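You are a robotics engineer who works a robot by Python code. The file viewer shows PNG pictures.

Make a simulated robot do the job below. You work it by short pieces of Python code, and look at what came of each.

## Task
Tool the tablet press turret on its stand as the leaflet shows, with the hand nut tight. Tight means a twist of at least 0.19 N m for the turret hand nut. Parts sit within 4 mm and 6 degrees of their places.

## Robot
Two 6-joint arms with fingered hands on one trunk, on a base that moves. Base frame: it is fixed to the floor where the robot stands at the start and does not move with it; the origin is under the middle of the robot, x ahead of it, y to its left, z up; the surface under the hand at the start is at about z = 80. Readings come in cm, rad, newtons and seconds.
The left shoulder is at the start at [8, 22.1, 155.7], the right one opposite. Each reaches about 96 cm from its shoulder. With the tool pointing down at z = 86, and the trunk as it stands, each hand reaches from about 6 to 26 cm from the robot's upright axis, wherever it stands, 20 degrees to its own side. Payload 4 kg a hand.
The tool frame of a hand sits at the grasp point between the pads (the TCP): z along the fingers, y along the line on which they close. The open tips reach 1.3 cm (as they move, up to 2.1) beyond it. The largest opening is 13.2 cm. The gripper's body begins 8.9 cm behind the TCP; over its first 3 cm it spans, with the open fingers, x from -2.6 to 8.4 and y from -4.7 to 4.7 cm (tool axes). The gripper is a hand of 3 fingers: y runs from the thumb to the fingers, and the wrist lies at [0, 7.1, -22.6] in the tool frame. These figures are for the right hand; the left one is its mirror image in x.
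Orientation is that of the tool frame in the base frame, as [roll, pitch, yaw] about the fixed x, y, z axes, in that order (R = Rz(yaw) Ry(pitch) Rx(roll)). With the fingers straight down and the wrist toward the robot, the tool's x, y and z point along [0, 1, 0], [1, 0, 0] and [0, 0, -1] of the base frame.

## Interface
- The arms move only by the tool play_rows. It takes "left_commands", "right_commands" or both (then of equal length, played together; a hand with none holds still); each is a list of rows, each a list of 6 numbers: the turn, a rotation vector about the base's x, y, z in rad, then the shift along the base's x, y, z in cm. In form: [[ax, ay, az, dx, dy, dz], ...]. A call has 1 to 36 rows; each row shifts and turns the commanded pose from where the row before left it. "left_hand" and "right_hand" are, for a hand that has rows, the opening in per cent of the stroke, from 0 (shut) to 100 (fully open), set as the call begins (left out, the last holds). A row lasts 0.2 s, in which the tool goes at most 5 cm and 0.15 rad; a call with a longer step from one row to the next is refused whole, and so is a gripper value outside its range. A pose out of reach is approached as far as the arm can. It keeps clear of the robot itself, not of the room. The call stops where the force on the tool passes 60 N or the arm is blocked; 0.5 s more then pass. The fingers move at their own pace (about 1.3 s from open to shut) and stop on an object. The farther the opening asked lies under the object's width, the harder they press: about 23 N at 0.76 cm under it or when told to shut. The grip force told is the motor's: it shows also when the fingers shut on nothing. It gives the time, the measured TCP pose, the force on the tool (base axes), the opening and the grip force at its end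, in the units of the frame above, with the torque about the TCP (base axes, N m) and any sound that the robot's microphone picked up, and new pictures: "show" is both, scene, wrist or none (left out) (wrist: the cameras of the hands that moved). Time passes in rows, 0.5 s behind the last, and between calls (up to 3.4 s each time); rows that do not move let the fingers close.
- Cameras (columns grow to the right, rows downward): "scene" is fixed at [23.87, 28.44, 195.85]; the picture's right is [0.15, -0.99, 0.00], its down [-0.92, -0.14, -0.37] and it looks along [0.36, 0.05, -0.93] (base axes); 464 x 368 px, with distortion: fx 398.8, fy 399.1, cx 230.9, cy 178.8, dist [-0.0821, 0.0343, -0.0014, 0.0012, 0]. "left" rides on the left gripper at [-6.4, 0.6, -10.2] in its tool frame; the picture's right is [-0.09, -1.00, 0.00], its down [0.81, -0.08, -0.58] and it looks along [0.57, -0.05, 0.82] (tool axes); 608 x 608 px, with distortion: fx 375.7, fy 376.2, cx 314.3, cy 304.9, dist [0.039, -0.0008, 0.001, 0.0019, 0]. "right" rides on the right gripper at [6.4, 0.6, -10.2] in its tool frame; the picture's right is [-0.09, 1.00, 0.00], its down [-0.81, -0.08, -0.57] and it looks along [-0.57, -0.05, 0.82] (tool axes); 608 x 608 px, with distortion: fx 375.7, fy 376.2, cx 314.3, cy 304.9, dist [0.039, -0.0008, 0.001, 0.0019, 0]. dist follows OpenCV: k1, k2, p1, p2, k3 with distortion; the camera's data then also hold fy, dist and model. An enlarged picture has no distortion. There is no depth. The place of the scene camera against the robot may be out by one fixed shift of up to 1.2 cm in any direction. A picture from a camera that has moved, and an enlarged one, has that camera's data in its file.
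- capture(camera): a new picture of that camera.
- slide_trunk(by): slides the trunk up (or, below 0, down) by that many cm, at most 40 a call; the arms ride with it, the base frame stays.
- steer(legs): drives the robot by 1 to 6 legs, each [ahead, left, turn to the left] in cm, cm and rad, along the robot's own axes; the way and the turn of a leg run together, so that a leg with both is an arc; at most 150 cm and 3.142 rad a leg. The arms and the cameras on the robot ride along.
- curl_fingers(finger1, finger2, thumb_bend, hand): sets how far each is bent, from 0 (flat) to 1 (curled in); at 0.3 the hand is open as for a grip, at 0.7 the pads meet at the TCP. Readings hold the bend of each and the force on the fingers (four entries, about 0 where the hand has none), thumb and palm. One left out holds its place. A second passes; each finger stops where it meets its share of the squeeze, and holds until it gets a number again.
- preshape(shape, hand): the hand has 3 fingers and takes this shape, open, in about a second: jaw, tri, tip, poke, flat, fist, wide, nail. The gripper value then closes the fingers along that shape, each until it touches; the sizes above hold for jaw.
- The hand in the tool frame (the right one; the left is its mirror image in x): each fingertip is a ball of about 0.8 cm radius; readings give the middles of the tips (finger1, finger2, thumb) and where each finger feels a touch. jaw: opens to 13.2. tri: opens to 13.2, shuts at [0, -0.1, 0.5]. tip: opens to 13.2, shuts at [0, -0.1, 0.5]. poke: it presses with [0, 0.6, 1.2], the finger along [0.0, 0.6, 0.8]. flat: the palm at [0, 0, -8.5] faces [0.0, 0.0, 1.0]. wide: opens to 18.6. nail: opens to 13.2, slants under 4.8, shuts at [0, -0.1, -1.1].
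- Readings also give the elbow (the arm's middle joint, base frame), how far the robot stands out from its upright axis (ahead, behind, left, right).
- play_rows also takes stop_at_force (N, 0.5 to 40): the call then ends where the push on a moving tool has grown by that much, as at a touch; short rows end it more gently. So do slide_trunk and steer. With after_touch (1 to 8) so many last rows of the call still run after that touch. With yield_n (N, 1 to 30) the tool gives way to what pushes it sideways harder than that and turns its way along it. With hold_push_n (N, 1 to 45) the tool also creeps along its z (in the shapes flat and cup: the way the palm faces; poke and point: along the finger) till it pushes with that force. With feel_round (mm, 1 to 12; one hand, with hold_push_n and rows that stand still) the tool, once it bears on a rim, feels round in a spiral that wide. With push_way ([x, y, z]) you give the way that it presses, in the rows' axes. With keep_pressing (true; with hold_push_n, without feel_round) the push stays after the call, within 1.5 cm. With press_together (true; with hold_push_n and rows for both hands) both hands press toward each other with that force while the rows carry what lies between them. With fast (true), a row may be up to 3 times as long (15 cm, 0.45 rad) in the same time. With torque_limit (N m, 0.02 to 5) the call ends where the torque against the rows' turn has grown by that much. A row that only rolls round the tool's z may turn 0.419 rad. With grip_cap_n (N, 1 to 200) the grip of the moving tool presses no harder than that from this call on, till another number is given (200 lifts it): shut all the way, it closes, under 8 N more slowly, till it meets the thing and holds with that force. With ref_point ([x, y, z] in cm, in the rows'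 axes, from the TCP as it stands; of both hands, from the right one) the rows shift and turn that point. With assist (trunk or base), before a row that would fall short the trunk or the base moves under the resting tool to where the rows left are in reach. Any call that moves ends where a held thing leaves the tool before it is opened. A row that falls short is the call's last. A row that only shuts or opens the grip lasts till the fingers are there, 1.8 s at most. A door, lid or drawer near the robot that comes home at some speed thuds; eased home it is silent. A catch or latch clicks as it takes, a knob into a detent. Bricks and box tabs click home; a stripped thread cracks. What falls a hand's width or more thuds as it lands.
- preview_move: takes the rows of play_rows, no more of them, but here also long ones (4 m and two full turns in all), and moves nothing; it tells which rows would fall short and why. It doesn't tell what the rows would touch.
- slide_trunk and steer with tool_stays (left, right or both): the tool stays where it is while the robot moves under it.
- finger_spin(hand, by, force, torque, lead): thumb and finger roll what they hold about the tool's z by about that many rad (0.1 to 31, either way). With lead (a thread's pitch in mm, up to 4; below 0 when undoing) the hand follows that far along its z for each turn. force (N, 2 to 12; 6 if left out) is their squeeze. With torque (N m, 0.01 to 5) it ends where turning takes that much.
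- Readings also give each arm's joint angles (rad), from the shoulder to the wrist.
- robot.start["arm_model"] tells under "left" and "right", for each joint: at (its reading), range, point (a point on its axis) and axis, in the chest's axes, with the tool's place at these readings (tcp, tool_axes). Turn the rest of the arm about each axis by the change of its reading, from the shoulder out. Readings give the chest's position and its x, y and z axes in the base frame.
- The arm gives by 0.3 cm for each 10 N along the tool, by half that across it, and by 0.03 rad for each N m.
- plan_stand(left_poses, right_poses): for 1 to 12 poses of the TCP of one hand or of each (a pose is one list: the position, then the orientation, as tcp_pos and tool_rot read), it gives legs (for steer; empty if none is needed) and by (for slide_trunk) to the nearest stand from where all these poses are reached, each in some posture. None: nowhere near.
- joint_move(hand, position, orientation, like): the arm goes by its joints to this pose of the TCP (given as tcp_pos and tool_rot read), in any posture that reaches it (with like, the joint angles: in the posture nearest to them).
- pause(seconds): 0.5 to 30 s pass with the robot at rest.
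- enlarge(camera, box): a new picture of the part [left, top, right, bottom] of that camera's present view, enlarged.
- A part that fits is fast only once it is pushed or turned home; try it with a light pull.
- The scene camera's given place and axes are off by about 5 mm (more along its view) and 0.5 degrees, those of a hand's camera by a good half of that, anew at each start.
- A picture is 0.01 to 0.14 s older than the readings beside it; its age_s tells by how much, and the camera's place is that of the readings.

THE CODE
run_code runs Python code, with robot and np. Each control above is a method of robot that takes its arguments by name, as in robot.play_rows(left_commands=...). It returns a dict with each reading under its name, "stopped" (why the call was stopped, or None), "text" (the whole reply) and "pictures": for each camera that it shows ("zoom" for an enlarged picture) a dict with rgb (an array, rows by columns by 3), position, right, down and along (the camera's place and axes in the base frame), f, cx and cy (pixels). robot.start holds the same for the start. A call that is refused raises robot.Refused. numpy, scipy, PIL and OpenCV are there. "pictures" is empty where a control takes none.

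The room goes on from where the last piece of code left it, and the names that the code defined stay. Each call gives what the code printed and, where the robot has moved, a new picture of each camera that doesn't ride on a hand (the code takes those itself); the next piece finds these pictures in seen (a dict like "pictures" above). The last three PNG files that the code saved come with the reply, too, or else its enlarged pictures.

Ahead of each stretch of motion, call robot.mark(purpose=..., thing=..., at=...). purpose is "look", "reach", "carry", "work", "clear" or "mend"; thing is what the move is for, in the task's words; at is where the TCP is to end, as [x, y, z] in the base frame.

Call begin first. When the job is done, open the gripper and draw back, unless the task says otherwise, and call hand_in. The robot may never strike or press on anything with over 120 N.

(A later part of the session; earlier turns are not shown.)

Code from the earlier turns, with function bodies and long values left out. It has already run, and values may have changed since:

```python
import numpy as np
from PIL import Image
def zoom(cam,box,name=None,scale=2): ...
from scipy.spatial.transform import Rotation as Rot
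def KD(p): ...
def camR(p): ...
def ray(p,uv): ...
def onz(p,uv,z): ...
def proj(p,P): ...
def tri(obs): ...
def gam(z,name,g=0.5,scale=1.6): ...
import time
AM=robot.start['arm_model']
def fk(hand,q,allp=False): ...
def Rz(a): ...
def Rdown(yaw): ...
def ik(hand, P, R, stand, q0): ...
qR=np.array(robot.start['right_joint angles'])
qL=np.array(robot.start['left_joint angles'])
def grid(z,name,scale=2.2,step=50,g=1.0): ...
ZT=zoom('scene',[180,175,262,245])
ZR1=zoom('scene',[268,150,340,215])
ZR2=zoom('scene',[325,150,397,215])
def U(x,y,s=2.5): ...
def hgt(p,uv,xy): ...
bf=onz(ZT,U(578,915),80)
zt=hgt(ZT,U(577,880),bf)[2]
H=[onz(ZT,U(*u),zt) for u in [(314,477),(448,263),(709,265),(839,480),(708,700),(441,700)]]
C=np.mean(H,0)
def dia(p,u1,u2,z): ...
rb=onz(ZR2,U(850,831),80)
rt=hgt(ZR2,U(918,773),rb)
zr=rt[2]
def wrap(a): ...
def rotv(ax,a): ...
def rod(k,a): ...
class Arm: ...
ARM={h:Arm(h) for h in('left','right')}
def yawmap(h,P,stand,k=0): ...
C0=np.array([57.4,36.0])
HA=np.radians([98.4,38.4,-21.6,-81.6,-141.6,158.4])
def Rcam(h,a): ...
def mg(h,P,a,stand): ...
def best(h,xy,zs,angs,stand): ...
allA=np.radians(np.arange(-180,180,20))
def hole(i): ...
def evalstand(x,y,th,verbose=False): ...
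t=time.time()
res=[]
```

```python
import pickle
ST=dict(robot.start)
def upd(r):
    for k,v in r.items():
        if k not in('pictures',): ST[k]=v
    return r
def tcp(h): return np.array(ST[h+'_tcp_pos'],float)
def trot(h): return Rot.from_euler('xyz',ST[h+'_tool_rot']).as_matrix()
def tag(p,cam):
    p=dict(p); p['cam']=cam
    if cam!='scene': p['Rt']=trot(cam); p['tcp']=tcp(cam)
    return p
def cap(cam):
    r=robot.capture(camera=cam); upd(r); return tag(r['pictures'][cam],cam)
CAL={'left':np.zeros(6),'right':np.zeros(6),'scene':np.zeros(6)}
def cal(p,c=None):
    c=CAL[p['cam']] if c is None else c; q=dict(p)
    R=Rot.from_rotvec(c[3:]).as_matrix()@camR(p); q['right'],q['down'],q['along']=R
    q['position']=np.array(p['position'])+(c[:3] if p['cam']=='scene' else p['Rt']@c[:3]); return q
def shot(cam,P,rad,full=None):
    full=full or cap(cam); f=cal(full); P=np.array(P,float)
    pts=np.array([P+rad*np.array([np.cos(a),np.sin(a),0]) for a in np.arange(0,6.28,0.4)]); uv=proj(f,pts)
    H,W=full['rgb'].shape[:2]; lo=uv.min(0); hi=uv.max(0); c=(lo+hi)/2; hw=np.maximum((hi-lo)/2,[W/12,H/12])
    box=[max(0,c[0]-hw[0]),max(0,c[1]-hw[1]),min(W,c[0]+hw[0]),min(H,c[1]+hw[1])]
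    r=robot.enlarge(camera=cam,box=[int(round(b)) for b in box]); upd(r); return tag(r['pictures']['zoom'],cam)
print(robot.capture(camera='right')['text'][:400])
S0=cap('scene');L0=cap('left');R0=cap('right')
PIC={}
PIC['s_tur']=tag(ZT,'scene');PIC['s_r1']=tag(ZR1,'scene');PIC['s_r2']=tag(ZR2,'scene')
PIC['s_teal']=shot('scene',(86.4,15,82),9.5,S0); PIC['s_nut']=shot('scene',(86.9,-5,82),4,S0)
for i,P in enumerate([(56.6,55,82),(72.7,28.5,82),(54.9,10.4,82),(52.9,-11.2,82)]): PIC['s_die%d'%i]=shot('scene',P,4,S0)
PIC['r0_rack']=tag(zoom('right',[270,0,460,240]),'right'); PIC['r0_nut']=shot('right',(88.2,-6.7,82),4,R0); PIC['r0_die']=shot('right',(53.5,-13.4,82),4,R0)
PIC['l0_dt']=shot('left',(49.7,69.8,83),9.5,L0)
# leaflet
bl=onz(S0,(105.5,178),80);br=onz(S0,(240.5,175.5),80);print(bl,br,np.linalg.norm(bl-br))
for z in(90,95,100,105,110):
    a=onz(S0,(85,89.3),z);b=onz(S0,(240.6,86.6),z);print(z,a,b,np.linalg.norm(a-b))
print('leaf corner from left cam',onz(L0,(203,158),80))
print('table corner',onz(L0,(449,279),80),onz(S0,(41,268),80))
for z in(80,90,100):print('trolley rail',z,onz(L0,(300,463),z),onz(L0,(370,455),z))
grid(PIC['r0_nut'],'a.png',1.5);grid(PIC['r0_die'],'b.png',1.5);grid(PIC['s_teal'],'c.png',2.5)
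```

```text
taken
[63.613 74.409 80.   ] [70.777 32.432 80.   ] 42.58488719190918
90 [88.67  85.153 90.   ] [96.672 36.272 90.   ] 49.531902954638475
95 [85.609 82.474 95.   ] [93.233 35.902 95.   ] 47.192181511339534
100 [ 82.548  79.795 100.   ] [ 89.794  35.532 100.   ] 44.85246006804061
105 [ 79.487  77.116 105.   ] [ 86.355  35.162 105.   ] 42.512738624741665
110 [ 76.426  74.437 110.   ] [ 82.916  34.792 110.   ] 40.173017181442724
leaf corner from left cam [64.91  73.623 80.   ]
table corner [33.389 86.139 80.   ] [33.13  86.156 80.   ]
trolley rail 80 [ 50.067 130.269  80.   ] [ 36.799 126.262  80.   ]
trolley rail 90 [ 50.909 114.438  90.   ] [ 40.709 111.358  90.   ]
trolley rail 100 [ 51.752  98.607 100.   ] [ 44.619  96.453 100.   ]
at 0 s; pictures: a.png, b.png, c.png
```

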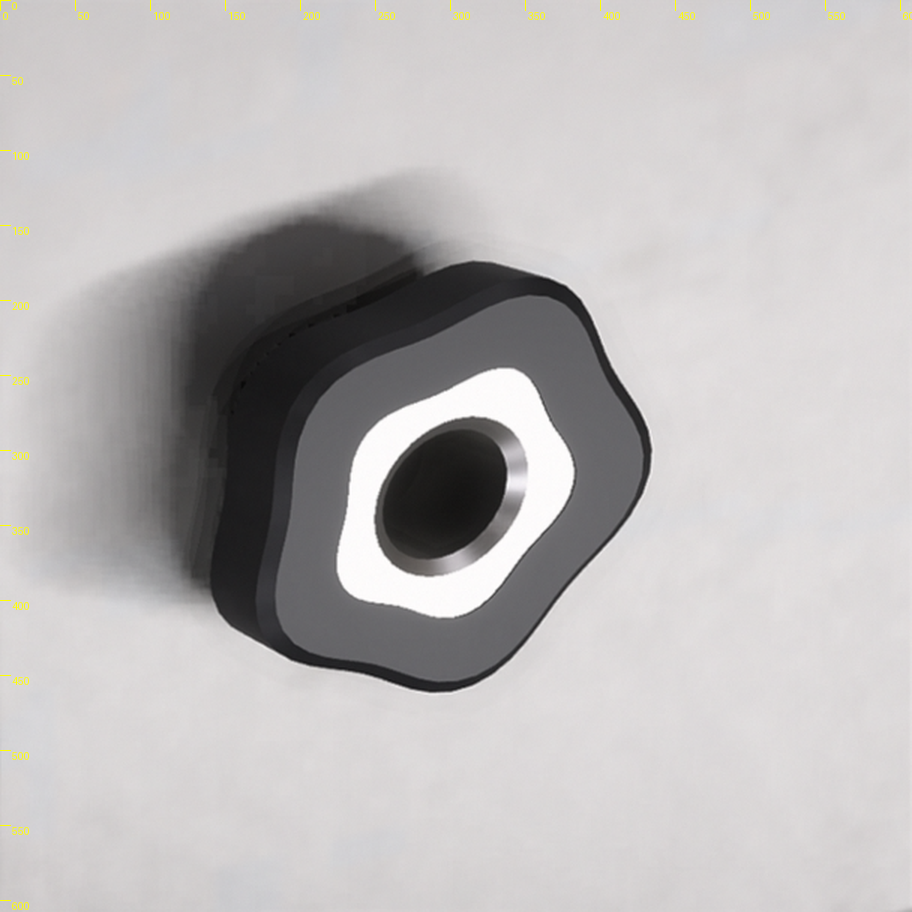

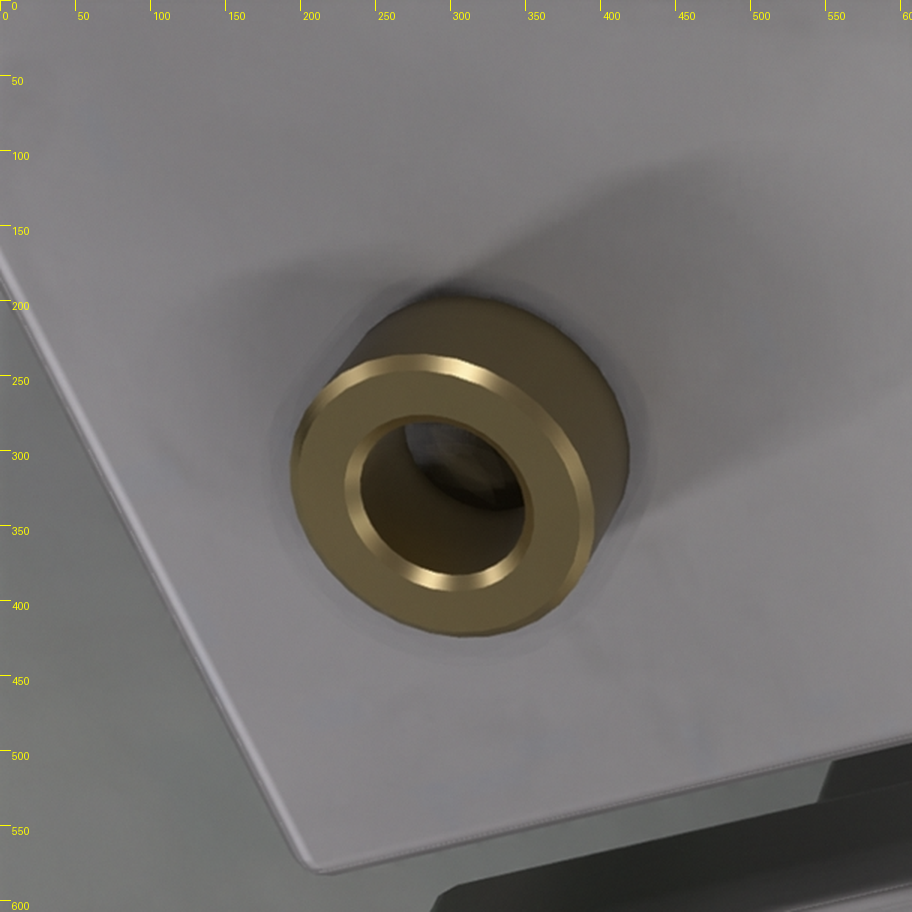

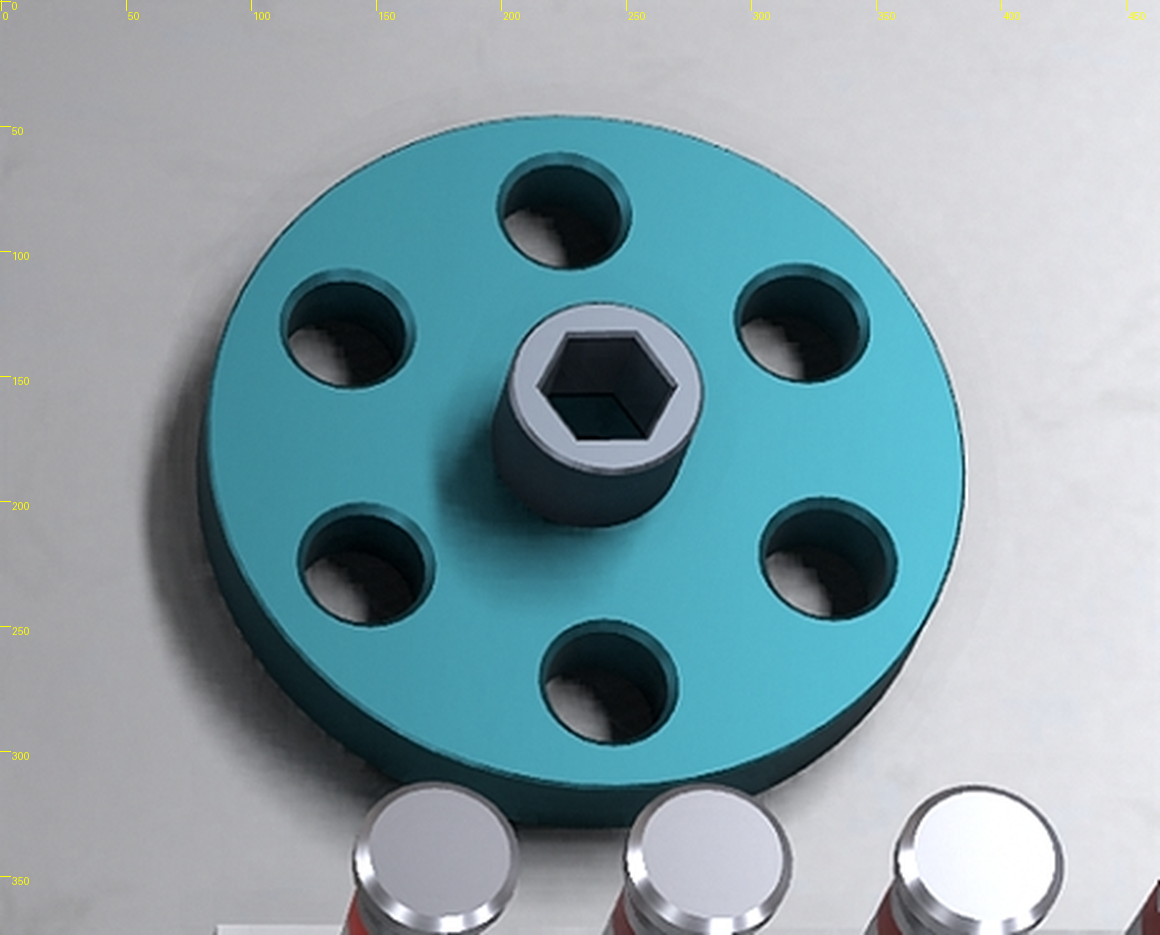

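```python
robot.mark(purpose='reach',thing='blue lower punches',at=[80,20,112.8])
r=upd(robot.steer(legs=[[13.0,13.1,0.148]])); print(r['text'])
S1=cap('scene');L1=cap('left');R1=cap('right')
Image.fromarray(S1['rgb']).resize((1160,920),Image.LANCZOS).save('a.png');Image.fromarray(L1['rgb']).save('b.png');Image.fromarray(R1['rgb']).resize((912,912),Image.LANCZOS).save('c.png')
```

```text
clock: 2.6
left_tcp_pos: [54.43, 89.68, 112.92]
left_tool_rot: [-3.14, 0.004, 1.721]
left_wrist_force: [-0.4, -0.2, 0.0]
left_wrist_torque: [-0.04, 0.02, -0.01]
left_opening: 13.2
left_grip_force: 0.0
left_shape: jaw
left_bend: [0.3, 0.3, 0.3]
left_finger forces: [0.0, 0.1, 0.1, 0.0, 0.0, 0.1]
left_fingertips: [[-1.19, 7.48, 0.51], [1.18, 7.36, 0.5], [0.04, -7.51, 0.44]]
left_joint angles: [0.73, 1.143, 0.0, 0.316, -0.482, -1.972, -0.803]
left_elbow: [39.58, 64.77, 143.2]
right_tcp_pos: [80.21, 20.26, 112.83]
right_tool_rot: [-3.14, 0.003, 1.72]
right_wrist_force: [0.1, 0.0, 0.5]
right_wrist_torque: [-0.01, 0.0, -0.02]
right_opening: 13.15
right_grip_force: 0.1
right_shape: jaw
right_bend: [0.3, 0.3, 0.3]
right_finger forces: [0.0, 0.1, 0.1, 0.0, 0.0, 0.0]
right_fingertips: [[1.24, 7.38, 0.53], [-1.22, 7.44, 0.48], [0.0, -7.47, 0.39]]
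right_joint angles: [-0.26, 1.26, 0.0, 0.07, 0.183, -2.004, 0.279]
right_elbow: [56.87, 8.05, 147.84]
trunk travel left (down, up): [-80.7, 3.3]
robot x, y, heading: [12.12, 14.11, 0.149]
stands out: [81.5, 29.0, 74.0, 30.6]
chest position: [12.71, 14.45, 155.42]
chest axes: [[0.9889, 0.1485, -0.0034], [-0.1485, 0.9889, -0.0014], [0.0032, 0.0019, 1.0]]
at 3 s; pictures: scene, a.png, b.png, c.png
```

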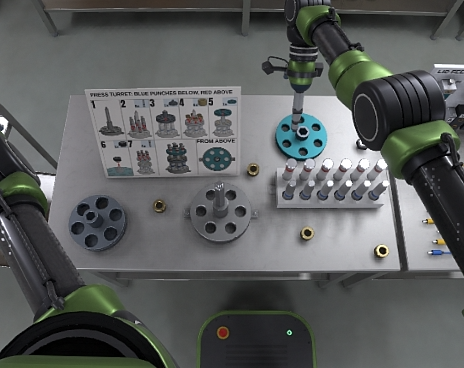

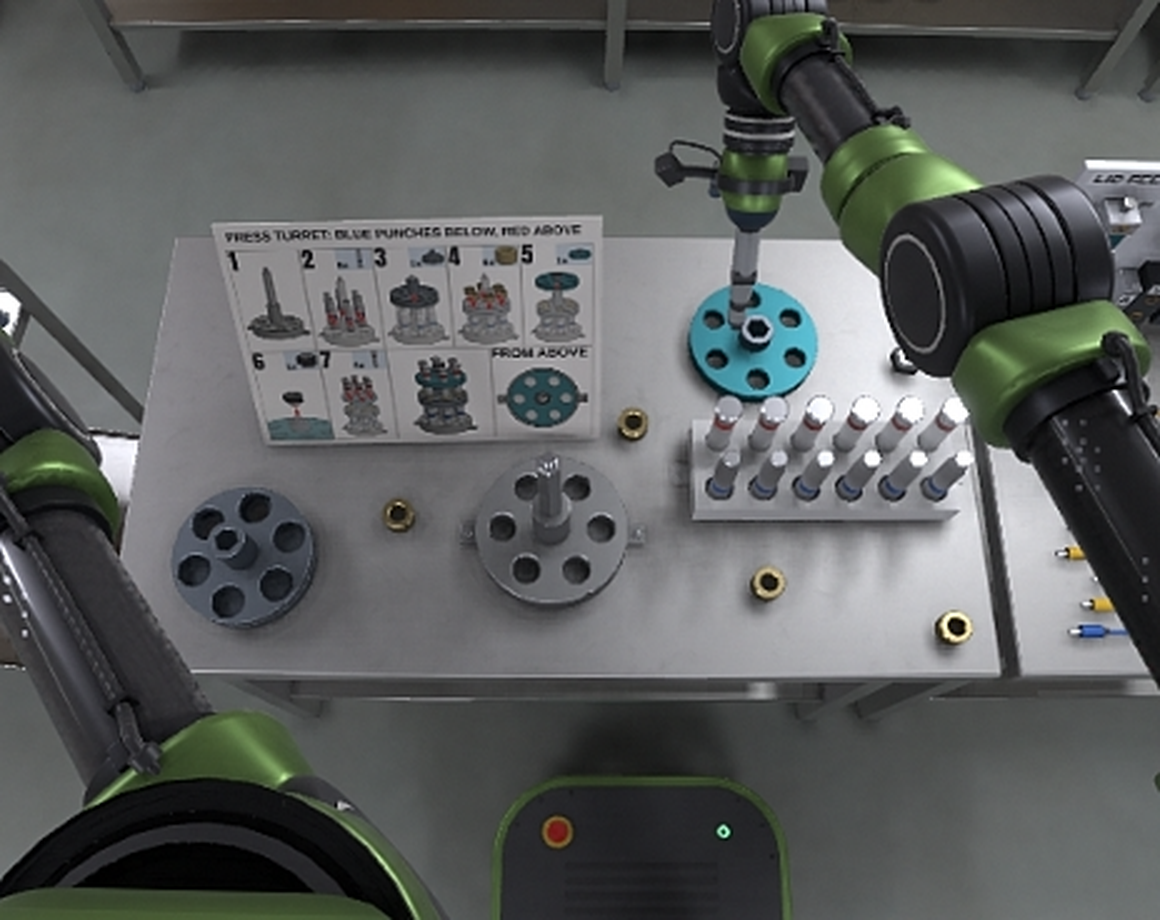

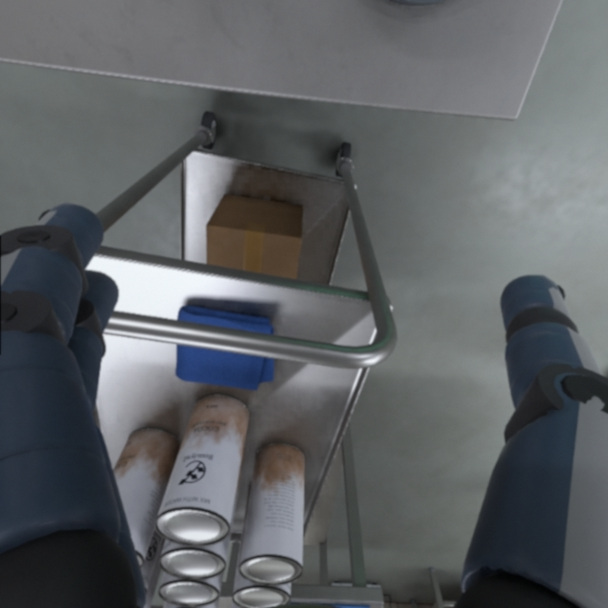

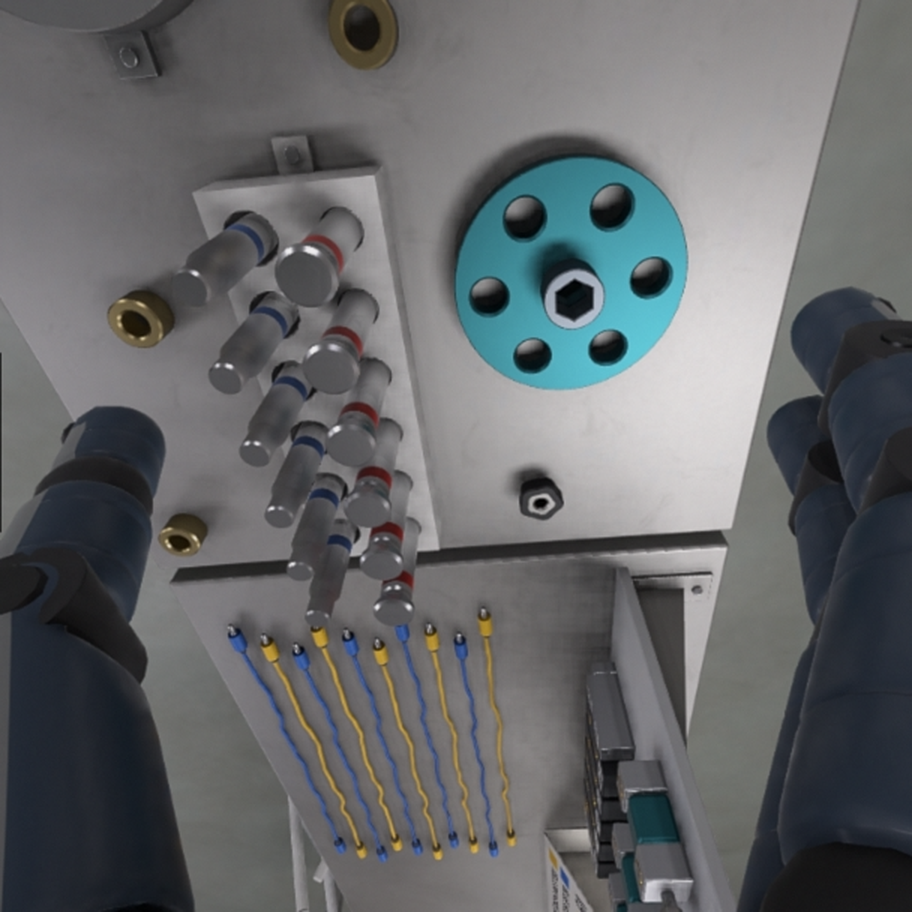

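```python
PIC['s_dt']=shot('scene',(49.7,69.8,84),10,S1); grid(PIC['s_dt'],'a.png',2.5,g=0.6)
PIC['s_hand']=tag(zoom('scene',[255,20,345,140]),'scene'); grid(PIC['s_hand'],'b.png',2.5,g=0.8)
PIC['r1_teal']=shot('right',(87.5,13,82),9.5,R1); PIC['r1_rack']=tag(zoom('right',[100,90,300,290]),'right'); PIC['r1_rack2']=tag(zoom('right',[130,240,320,430]),'right')
PIC['r1_nut']=shot('right',(88.2,-6.7,82),4,R1); PIC['r1_die3']=shot('right',(53.5,-13.4,82),4,R1); PIC['r1_die2']=shot('right',(55.5,8.6,82),4,R1); PIC['r1_top']=tag(zoom('right',[0,0,290,130]),'right')
grid(PIC['r1_rack'],'c.png',1.7)
```

```text
at 3 s; pictures: a.png, b.png, c.png
```

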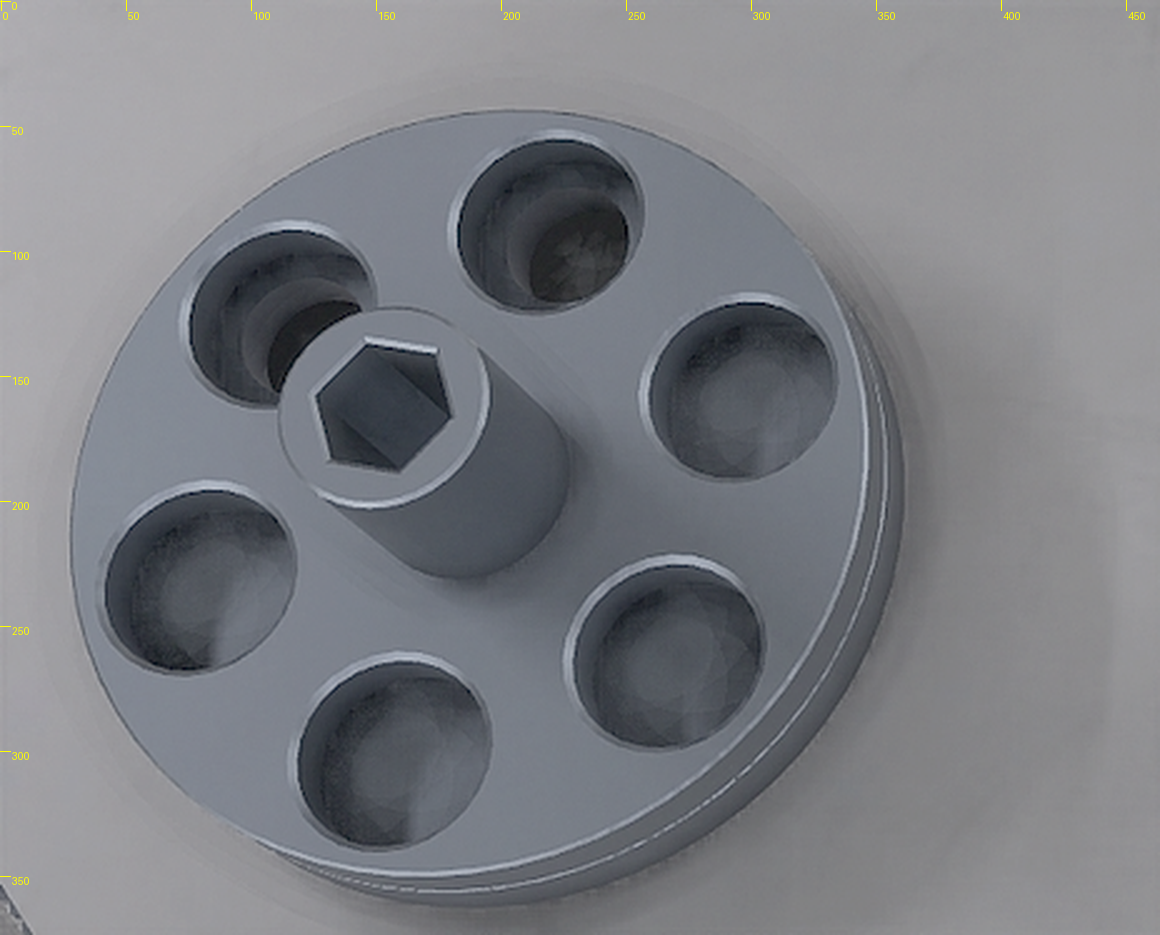

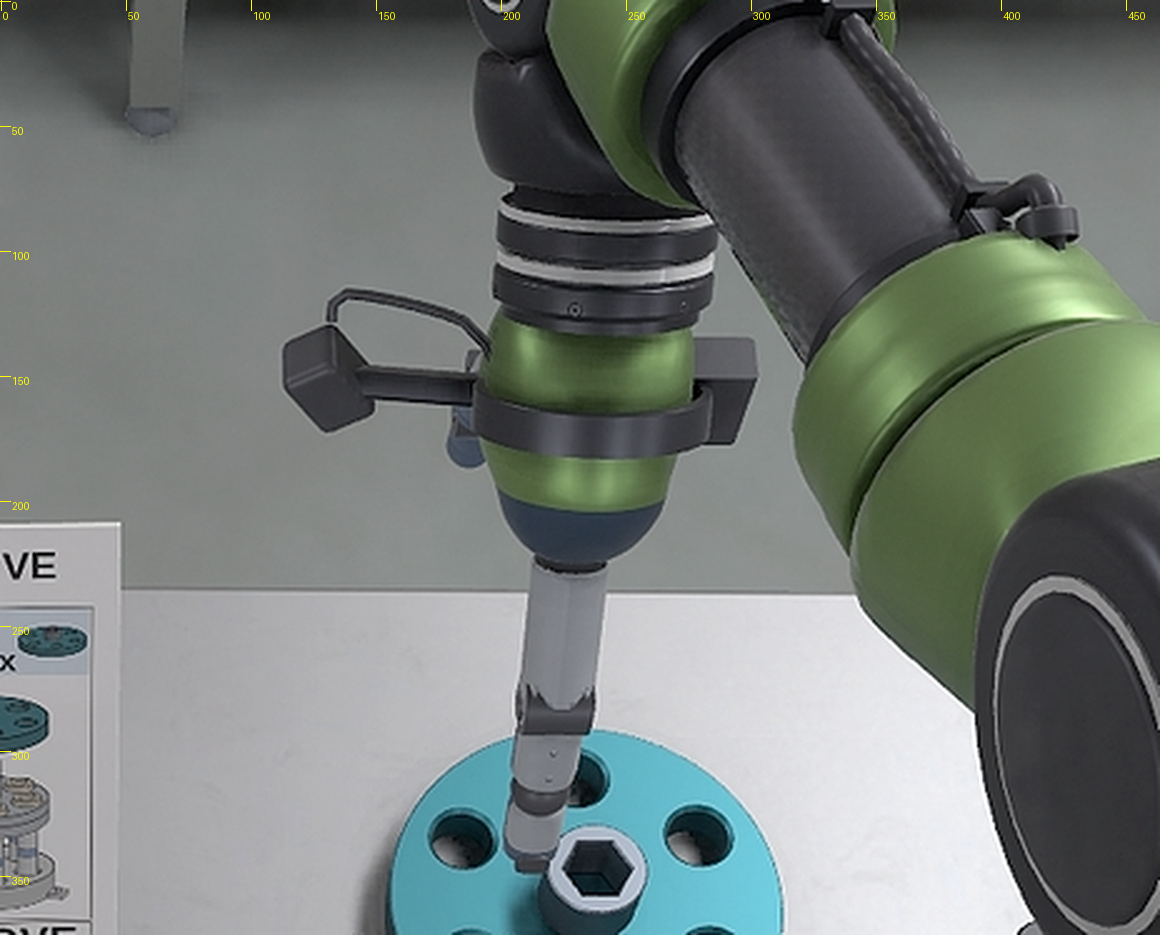

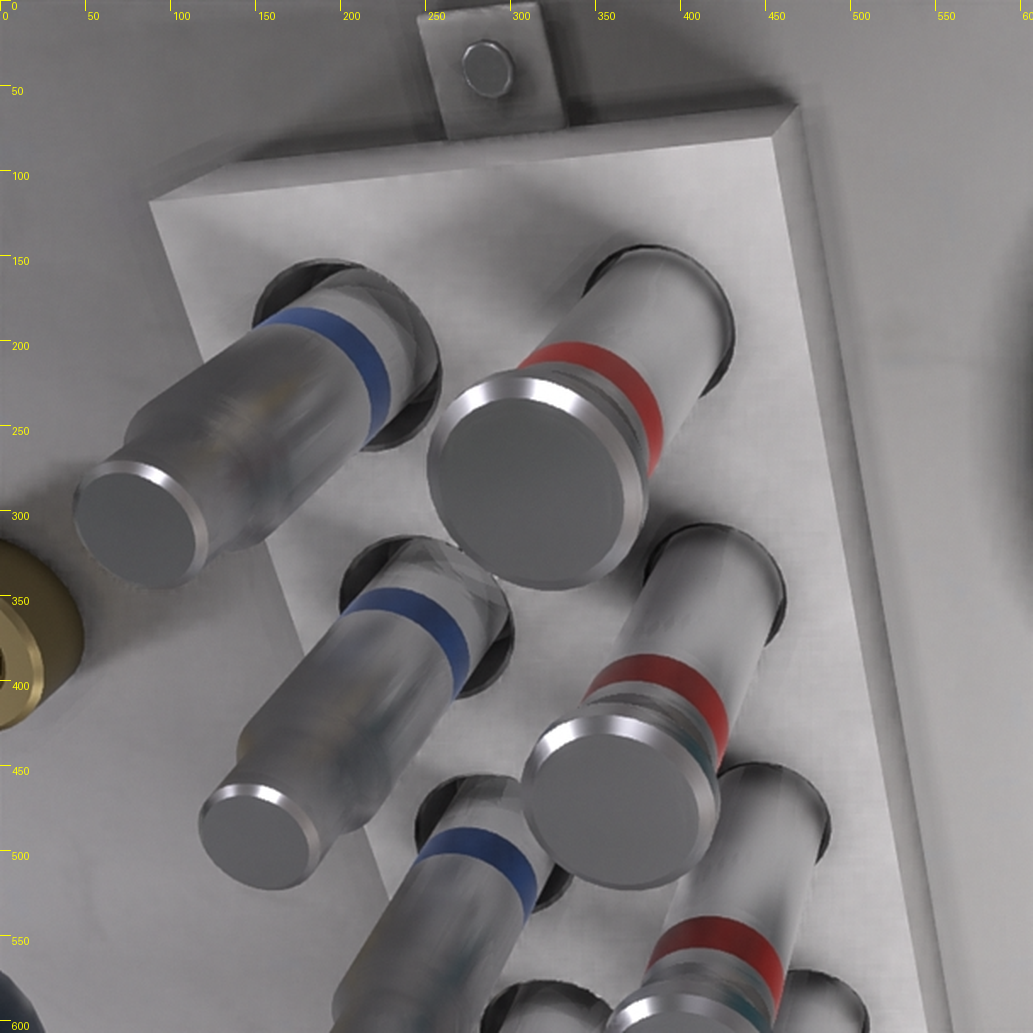

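```python
ims=[Image.fromarray(PIC['s_die%d'%i]['rgb']) for i in range(4)]
W=Image.new('RGB',(928,748))
for i,im in enumerate(ims): W.paste(im,((i%2)*464,(i//2)*374))
W.save('a.png')
z=zoom('right',[300,0,608,400]);gam(z,'b.png',0.9,1.6)
z=zoom('scene',[40,80,130,200]);gam(z,'c.png',0.8,2.2)
```

```text
at 3 s; pictures: a.png, b.png, c.png
```

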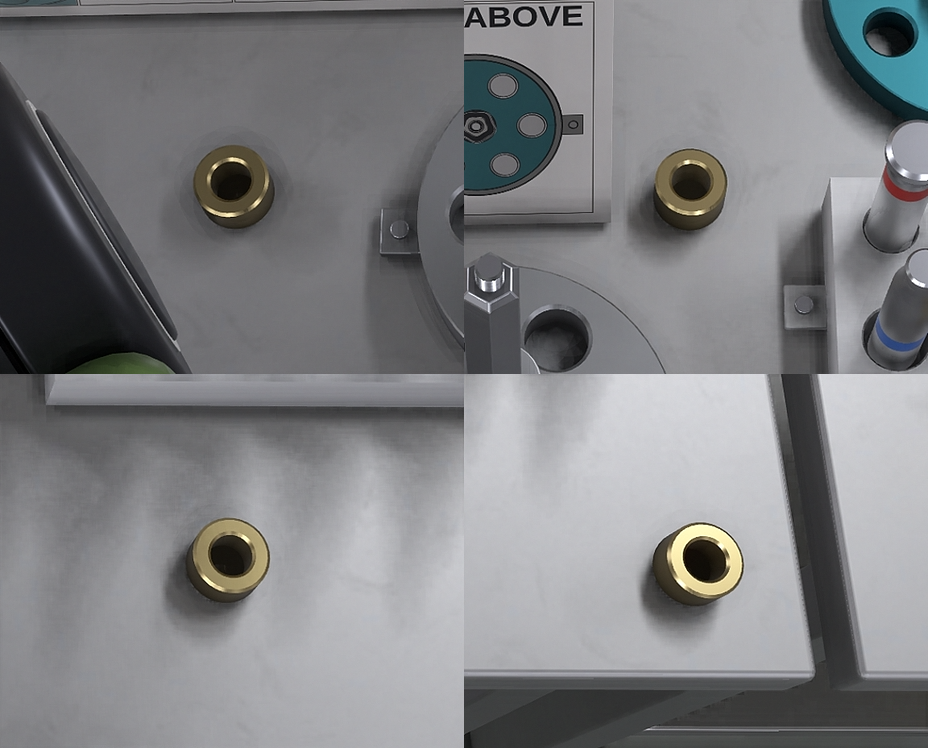

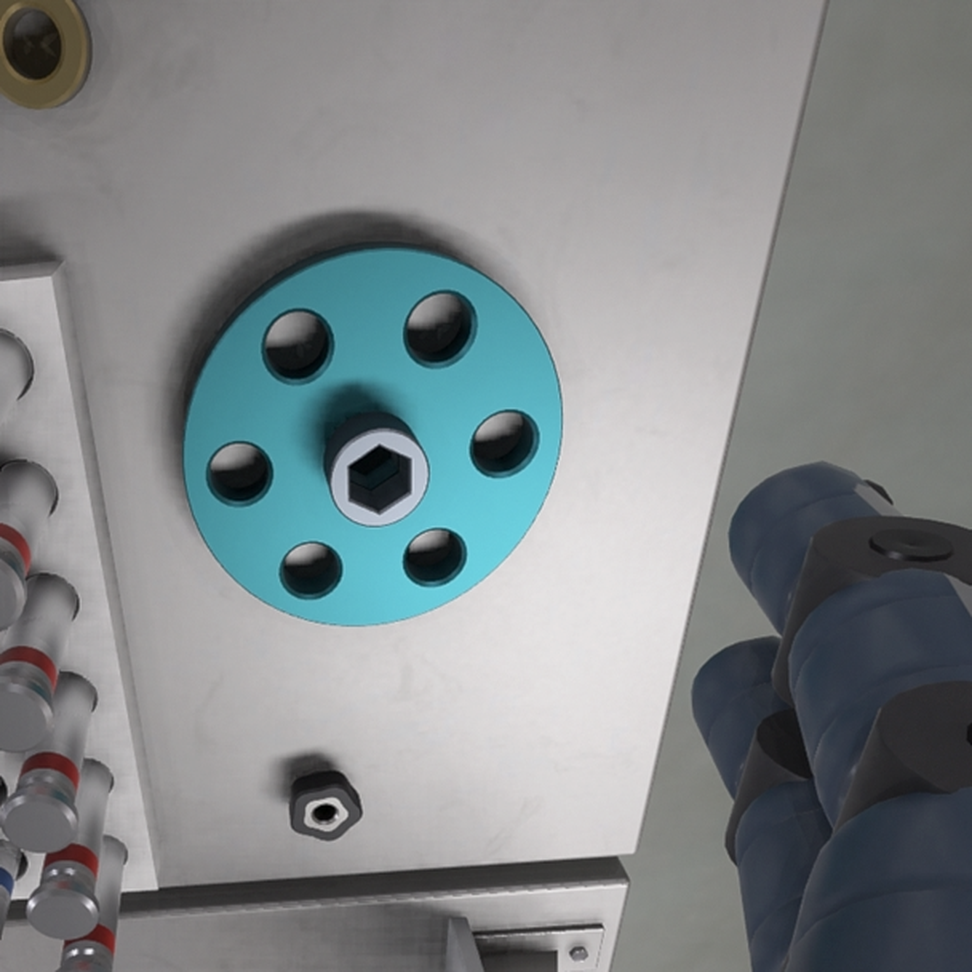

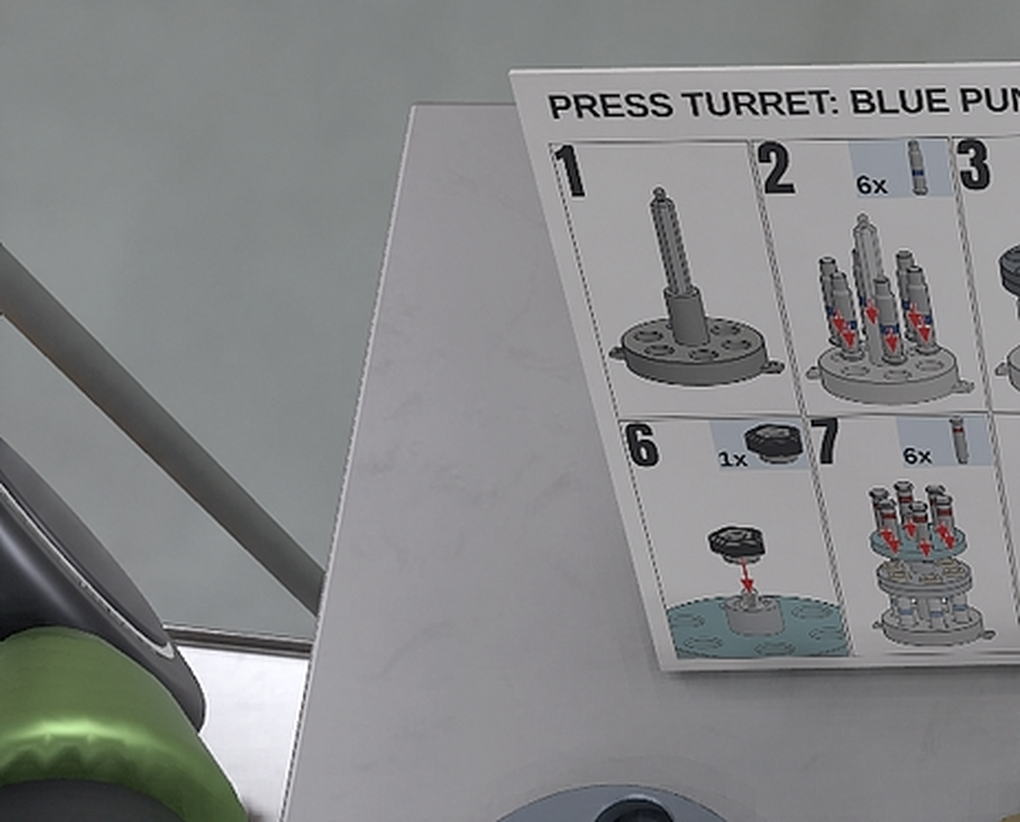

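```python
from scipy.interpolate import PchipInterpolator, CubicSpline
from scipy.ndimage import gaussian_filter1d
def stand():
    s=ST['robot x, y, heading']; return (s[0],s[1],s[2],ST['chest position'][2]-0.4)
def camside(h,R=None):
    R=trot(h) if R is None else R; x=R[:,0]*(1 if h=='right' else -1); return np.degrees(np.arctan2(x[1],x[0]))
def Rc(h,deg,tilt=(0,0)): return Rot.from_rotvec([tilt[0],tilt[1],0]).as_matrix()@Rcam(h,np.radians(deg))
def state(h,near=None):
    a=camside(h)
    if near is not None: a=near+np.degrees(wrap(np.radians(a-near)))
    t=Rot.from_matrix(trot(h)@Rc(h,a).T).as_rotvec(); a+=np.degrees(t[2])
    return np.r_[tcp(h),a,t[:2]]
def dense(wps,blend=2.5,n=600):
    # wps: rows [x,y,z,camside deg,tx,ty]; corners are rounded over about 'blend' cm
    W=np.array([np.r_[w,np.zeros(6-len(w))] for w in wps],float); d=np.diff(W,axis=0)
    L=np.maximum(np.maximum(np.linalg.norm(d[:,:3],axis=1),np.hypot(np.radians(d[:,3]),np.linalg.norm(d[:,4:],axis=1))*28),1e-4); s=np.r_[0,np.cumsum(L)]
    u=np.linspace(0,s[-1],n); X=np.array([np.interp(u,s,W[:,k]) for k in range(6)]).T
    sg=blend/2/(s[-1]/n)
    if len(W)>2 and sg>0.5:
        m=min(n-1,int(4*sg)+1); P=np.r_[2*X[0]-X[m:0:-1],X,2*X[-1]-X[-2:-m-2:-1]]; X=gaussian_filter1d(P,sg,axis=0,mode='nearest')[m:m+n]; X[0]=W[0];X[-1]=W[-1]
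    return X
def timeit(X,v=4.0,w=0.14,acc=1.2,N=None):
    d=np.diff(X,axis=0); c=np.maximum(np.linalg.norm(d[:,:3],axis=1)/v,np.hypot(np.radians(d[:,3]),np.linalg.norm(d[:,4:],axis=1))/w)+1e-9; s=np.r_[0,np.cumsum(c)]; T=s[-1]
    ramp=v/acc
    def prof(n): k=np.arange(n)+.5; return np.minimum(1,np.minimum(k,n-k)/ramp)
    n=1
    while prof(n).sum()<T: n+=1
    n=max(n,N or 0); p=prof(n); u=np.r_[0,np.cumsum(p)]/p.sum()*T
    return np.array([np.interp(u,s,X[:,k]) for k in range(6)]).T
def poses(h,Y): return [(y[:3],Rc(h,y[3],y[4:6])) for y in Y]
def torows(ps): return [list(map(float,np.r_[Rot.from_matrix(b[1]@a[1].T).as_rotvec(),b[0]-a[0]])) for a,b in zip(ps[:-1],ps[1:])]
def plan(h,wps,a0=None,blend=3,N=None,**k):
    s=state(h,near=wps[0][3] if a0 is None else a0); Y=timeit(dense([s]+list(wps),blend),N=N,**k); ps=poses(h,Y); ps[0]=(tcp(h),trot(h)); return ps
def qs(h,ps,st=None):
    out=[]
    for P,R in ps:
        s=ARM[h].solve(P,R,st or stand()); out.append(np.full(7,np.nan) if s is None else s[0])
    return np.array(out)
def showq(h,ps,st=None,step=2):
    Q=qs(h,ps,st)
    for (P,R),q in list(zip(ps,Q))[::step]+[(ps[-1],Q[-1])]: print(np.round(P,1),round(camside(h,R)),np.round(q,2),round(ARM[h].margin(q),2))
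ps=plan('right',[[80,21,111,170],[88,24,110,255]],a0=98,blend=8); showq('right',ps); rows=torows(ps); print(len(rows))
print(robot.preview_move(right_commands=rows)['text'])
```

```text
[ 80.2  20.3 112.8] 99 [nan nan nan nan nan nan nan] nan
[ 80.2  20.3 112.7] 103 [nan nan nan nan nan nan nan] nan
[ 80.2  20.5 112.4] 117 [nan nan nan nan nan nan nan] nan
[ 80.1  20.6 111.9] 133 [nan nan nan nan nan nan nan] nan
[ 80.1  20.8 111.5] 149 [-0.35  1.1   0.    0.35 -0.37 -2.06 -0.6 ] -0.05
[ 80.1  21.  111.1] 165 [-0.38  1.    0.    0.55 -0.53 -2.03 -0.9 ] -0.03
[ 81.   21.4 110.9] -179 [-0.4   0.96  0.    0.62 -0.63 -1.91 -1.16] 0.09
[ 82.5  21.9 110.7] -163 [-0.4   0.94  0.    0.65 -0.68 -1.76 -1.38] 0.25
[ 84.   22.5 110.5] -147 [-0.4   0.92  0.    0.68 -0.7  -1.59 -1.61] 0.42
[ 85.5  23.1 110.3] -132 [-0.39  0.9   0.    0.72 -0.67 -1.42 -1.84] 0.59
[ 87.   23.6 110.1] -116 [-0.38  0.89  0.    0.73 -0.6  -1.25 -2.08] 0.69
[ 87.9  24.  110. ] -106 [-0.36  0.9   0.    0.72 -0.53 -1.15 -2.24] 0.69
[ 88.  24. 110.] -105 [-0.36  0.9   0.    0.72 -0.52 -1.13 -2.27] 0.68
23
right hand would fall short: row 4, 9, 12, 19 (row 4: joint 3, 5 at its end (1 is at the shoulder); short by 0.4 cm and 0.14 rad; another posture of the arm reaches the last pose; with assist the robot looks for a place from which the rows are in reach)
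right fingertips at the last pose, as now bent (base frame): [[80.2, 24.5, 109.8], [80.8, 26.8, 109.8], [94.9, 21.8, 109.9]]
at 3 s; pictures: scene
```

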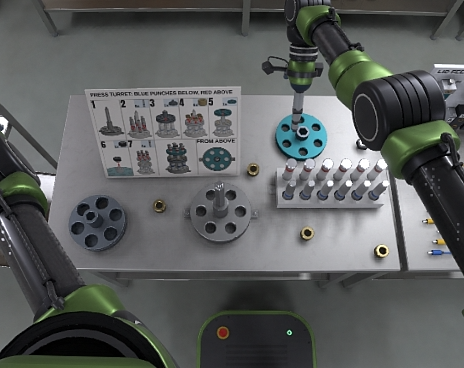

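```python
def fkw(h,q,st=None):
    st=st or stand(); Rb=Rz(st[2]); c=np.array([st[0],st[1],st[3]])+Rb@np.array([0.77,0.44,0]); P,R,pts=fk(h,q,True); return c+Rb@P,Rb@R,c+pts@Rb.T
def jpath(h,P,R):
    q1=ARM[h].solve(P,R,stand())[0]; q0=np.array(ST[h+'_joint angles']); print(q0,q1)
    for t in np.linspace(0,1,9):
        p,r,pts=fkw(h,q0+(q1-q0)*t); print(np.round(p,1),round(camside(h,r)),np.round(r[:,2],2),'tips',np.round(p+r@[0,8,1],1),np.round(p+r@[0,-8,1],1))
    return q1
q1=jpath('right',(88,24,111),Rc('right',-103))
print(fkw('right',np.array(ST['right_joint angles']))[0],tcp('right'),fkw('left',np.array(ST['left_joint angles']))[0],tcp('left'))
```

```text
[-0.26   1.26   0.     0.07   0.183 -2.004  0.279] [-0.357  0.885  0.     0.769 -0.491 -1.15  -2.323]
[ 80.1  20.2 113. ] 99 [ 0.  0. -1.] tips [ 88.   21.4 112.1] [ 72.2  19.  112. ]
[ 82.8  23.3 111.9] 115 [ 0.11  0.18 -0.98] tips [ 90.1  26.7 112.4] [ 75.8  20.2 109.5]
[ 84.6  26.  111.5] 135 [ 0.15  0.34 -0.93] tips [ 90.4  31.3 113.3] [ 79.2  21.3 107.8]
[ 85.5  28.  111.3] 155 [ 0.12  0.45 -0.88] tips [ 89.   34.7 114.1] [ 82.3  22.2 106.8]
[ 85.7  29.1 111.2] 175 [ 0.05  0.5  -0.87] tips [ 86.3  36.5 114.3] [ 85.2  22.7 106.3]
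[ 85.7  29.2 110.9] -164 [-0.03  0.47 -0.88] tips [ 83.3  36.4 113.7] [ 88.   22.9 106.3]
[ 85.8  28.2 110.5] -143 [-0.08  0.37 -0.93] tips [ 80.8  34.3 112.3] [ 90.6  22.9 106.9]
[ 86.5  26.4 110.4] -122 [-0.08  0.21 -0.98] tips [ 79.7  30.6 110.8] [ 93.2  22.6 108.1]
[ 88.  24. 111.] -103 [-0.  0. -1.] tips [ 80.2  25.8 110. ] [ 95.8  22.2 110. ]
[ 80.099  20.19  113.02 ] [ 80.21  20.26 112.83] [ 54.272  89.663 113.098] [ 54.43  89.68 112.92]
at 3 s; pictures: none, as the robot has not moved
```

```python
def eul(R): return [float(a) for a in Rot.from_matrix(R).as_euler('xyz')]
def brief(r,h):
    print('t',r['clock'],'stop',r['stopped'],h,'tcp',r[h+'_tcp_pos'],'cam',round(camside(h),1),'z-axis',np.round(trot(h)[:,2],3),'F',r[h+'_wrist_force'],'T',r[h+'_wrist_torque'],'open',r[h+'_opening'],'grip',r[h+'_grip_force'],'q',r[h+'_joint angles'],'chest',r['chest position'][2])
    for l in r['text'].split('\n'):
        if not any(l.startswith(k) for k in('clock','left_','right_','trunk travel','robot x','stands out','chest ')): print('  >>',l)
def jmove(h,P,R):
    q1=ARM[h].solve(P,R,stand())[0]
    r=upd(robot.joint_move(hand=h,position=[float(a) for a in P],orientation=eul(R),like=[float(a) for a in q1])); brief(r,h); return r
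robot.mark(purpose='look',thing='two dies not seen, behind the leaflet',at=[88,23,111])
r=jmove('right',(88,23,111),Rc('right',-103))
R2=cap('right'); gam(R2,'a.png',0.8,1.6)
```

```text
t 6.7 stop None right tcp [87.99, 22.88, 111.08] cam -103.1 z-axis [ 0.    -0.002 -1.   ] F [0.1, 1.0, -0.7] T [0.04, -0.01, -0.01] open 13.15 grip 0.0 q [-0.344, 0.852, 0.0, 0.838, -0.48, -1.169, -2.349] chest 155.4
at 7 s; pictures: scene, a.png
```

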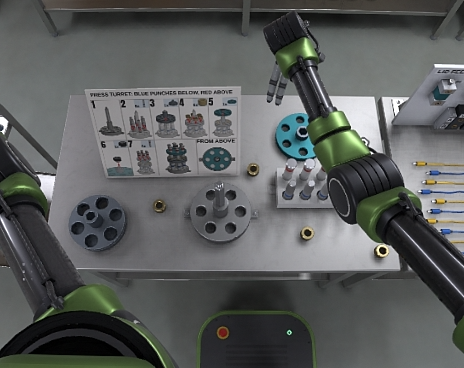

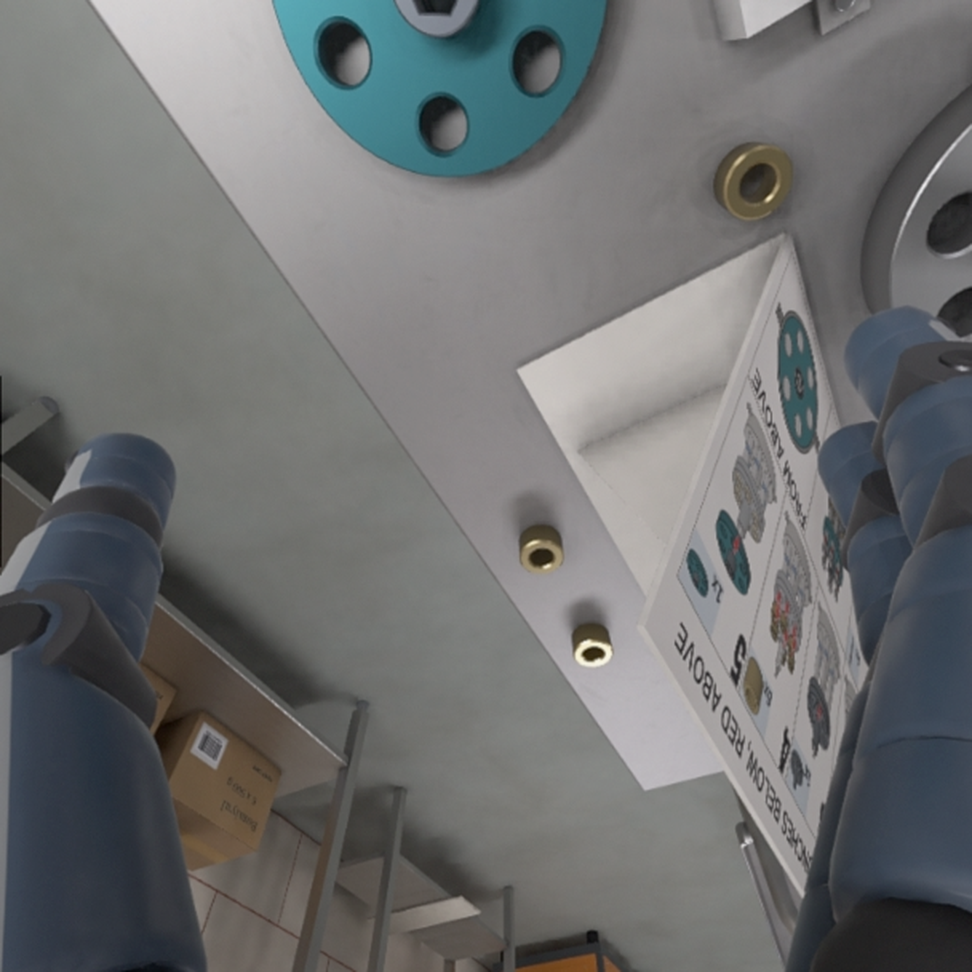

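```python
s=1.6
for n,u,z in[('dieA',(542,556),82.3),('dieB',(593,652),82.3),('die2',(753,183),82.3),('foot back R',(518,368),80.3),('leaf bot R',(785,235),80.3),('leaf top R',(641,628),105),('table back corner L',(645,790),80),('table back edge',(90,0),80),('back edge2',(420,470),80)]:
    print(n,onz(R2,U(*u,s),z))
print(tri([(R2,U(644,628,s)),(S0,(240.6,86.6))]))
PIC['r2_dies']=tag(zoom('right',[300,305,415,435]),'right'); grid(PIC['r2_dies'],'a.png',1.6)
PIC['r2_teal']=tag(zoom('right',[165,0,385,125]),'right'); PIC['r2_die']=shot('right',(73.5,27,82),4,R2); PIC['r2_tur']=tag(zoom('right',[440,0,608,220]),'right')
z=zoom('right',[310,120,608,608]); gam(z,'b.png',0.9,1.7)
S2=cap('scene'); PIC['s_hand2']=tag(zoom('scene',[255,5,345,120]),'scene'); grid(PIC['s_hand2'],'c.png',2.5,g=0.8)
```

```text
dieA [93.604 50.309 82.3  ]
dieB [92.398 63.609 82.3  ]
die2 [74.125 26.819 82.3  ]
foot back R [90.562 34.138 80.3  ]
leaf bot R [71.869 31.004 80.3  ]
leaf top R [ 86.491  35.519 105.   ]
table back corner L [92.795 93.54  80.   ]
table back edge [105.67   7.82  80.  ]
back edge2 [100.902  40.214  80.   ]
(array([ 86.303,  35.191, 105.228]), [array([ 0.8, -1.3]), array([-0.1, -0.3])])
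at 7 s; pictures: a.png, b.png, c.png
```

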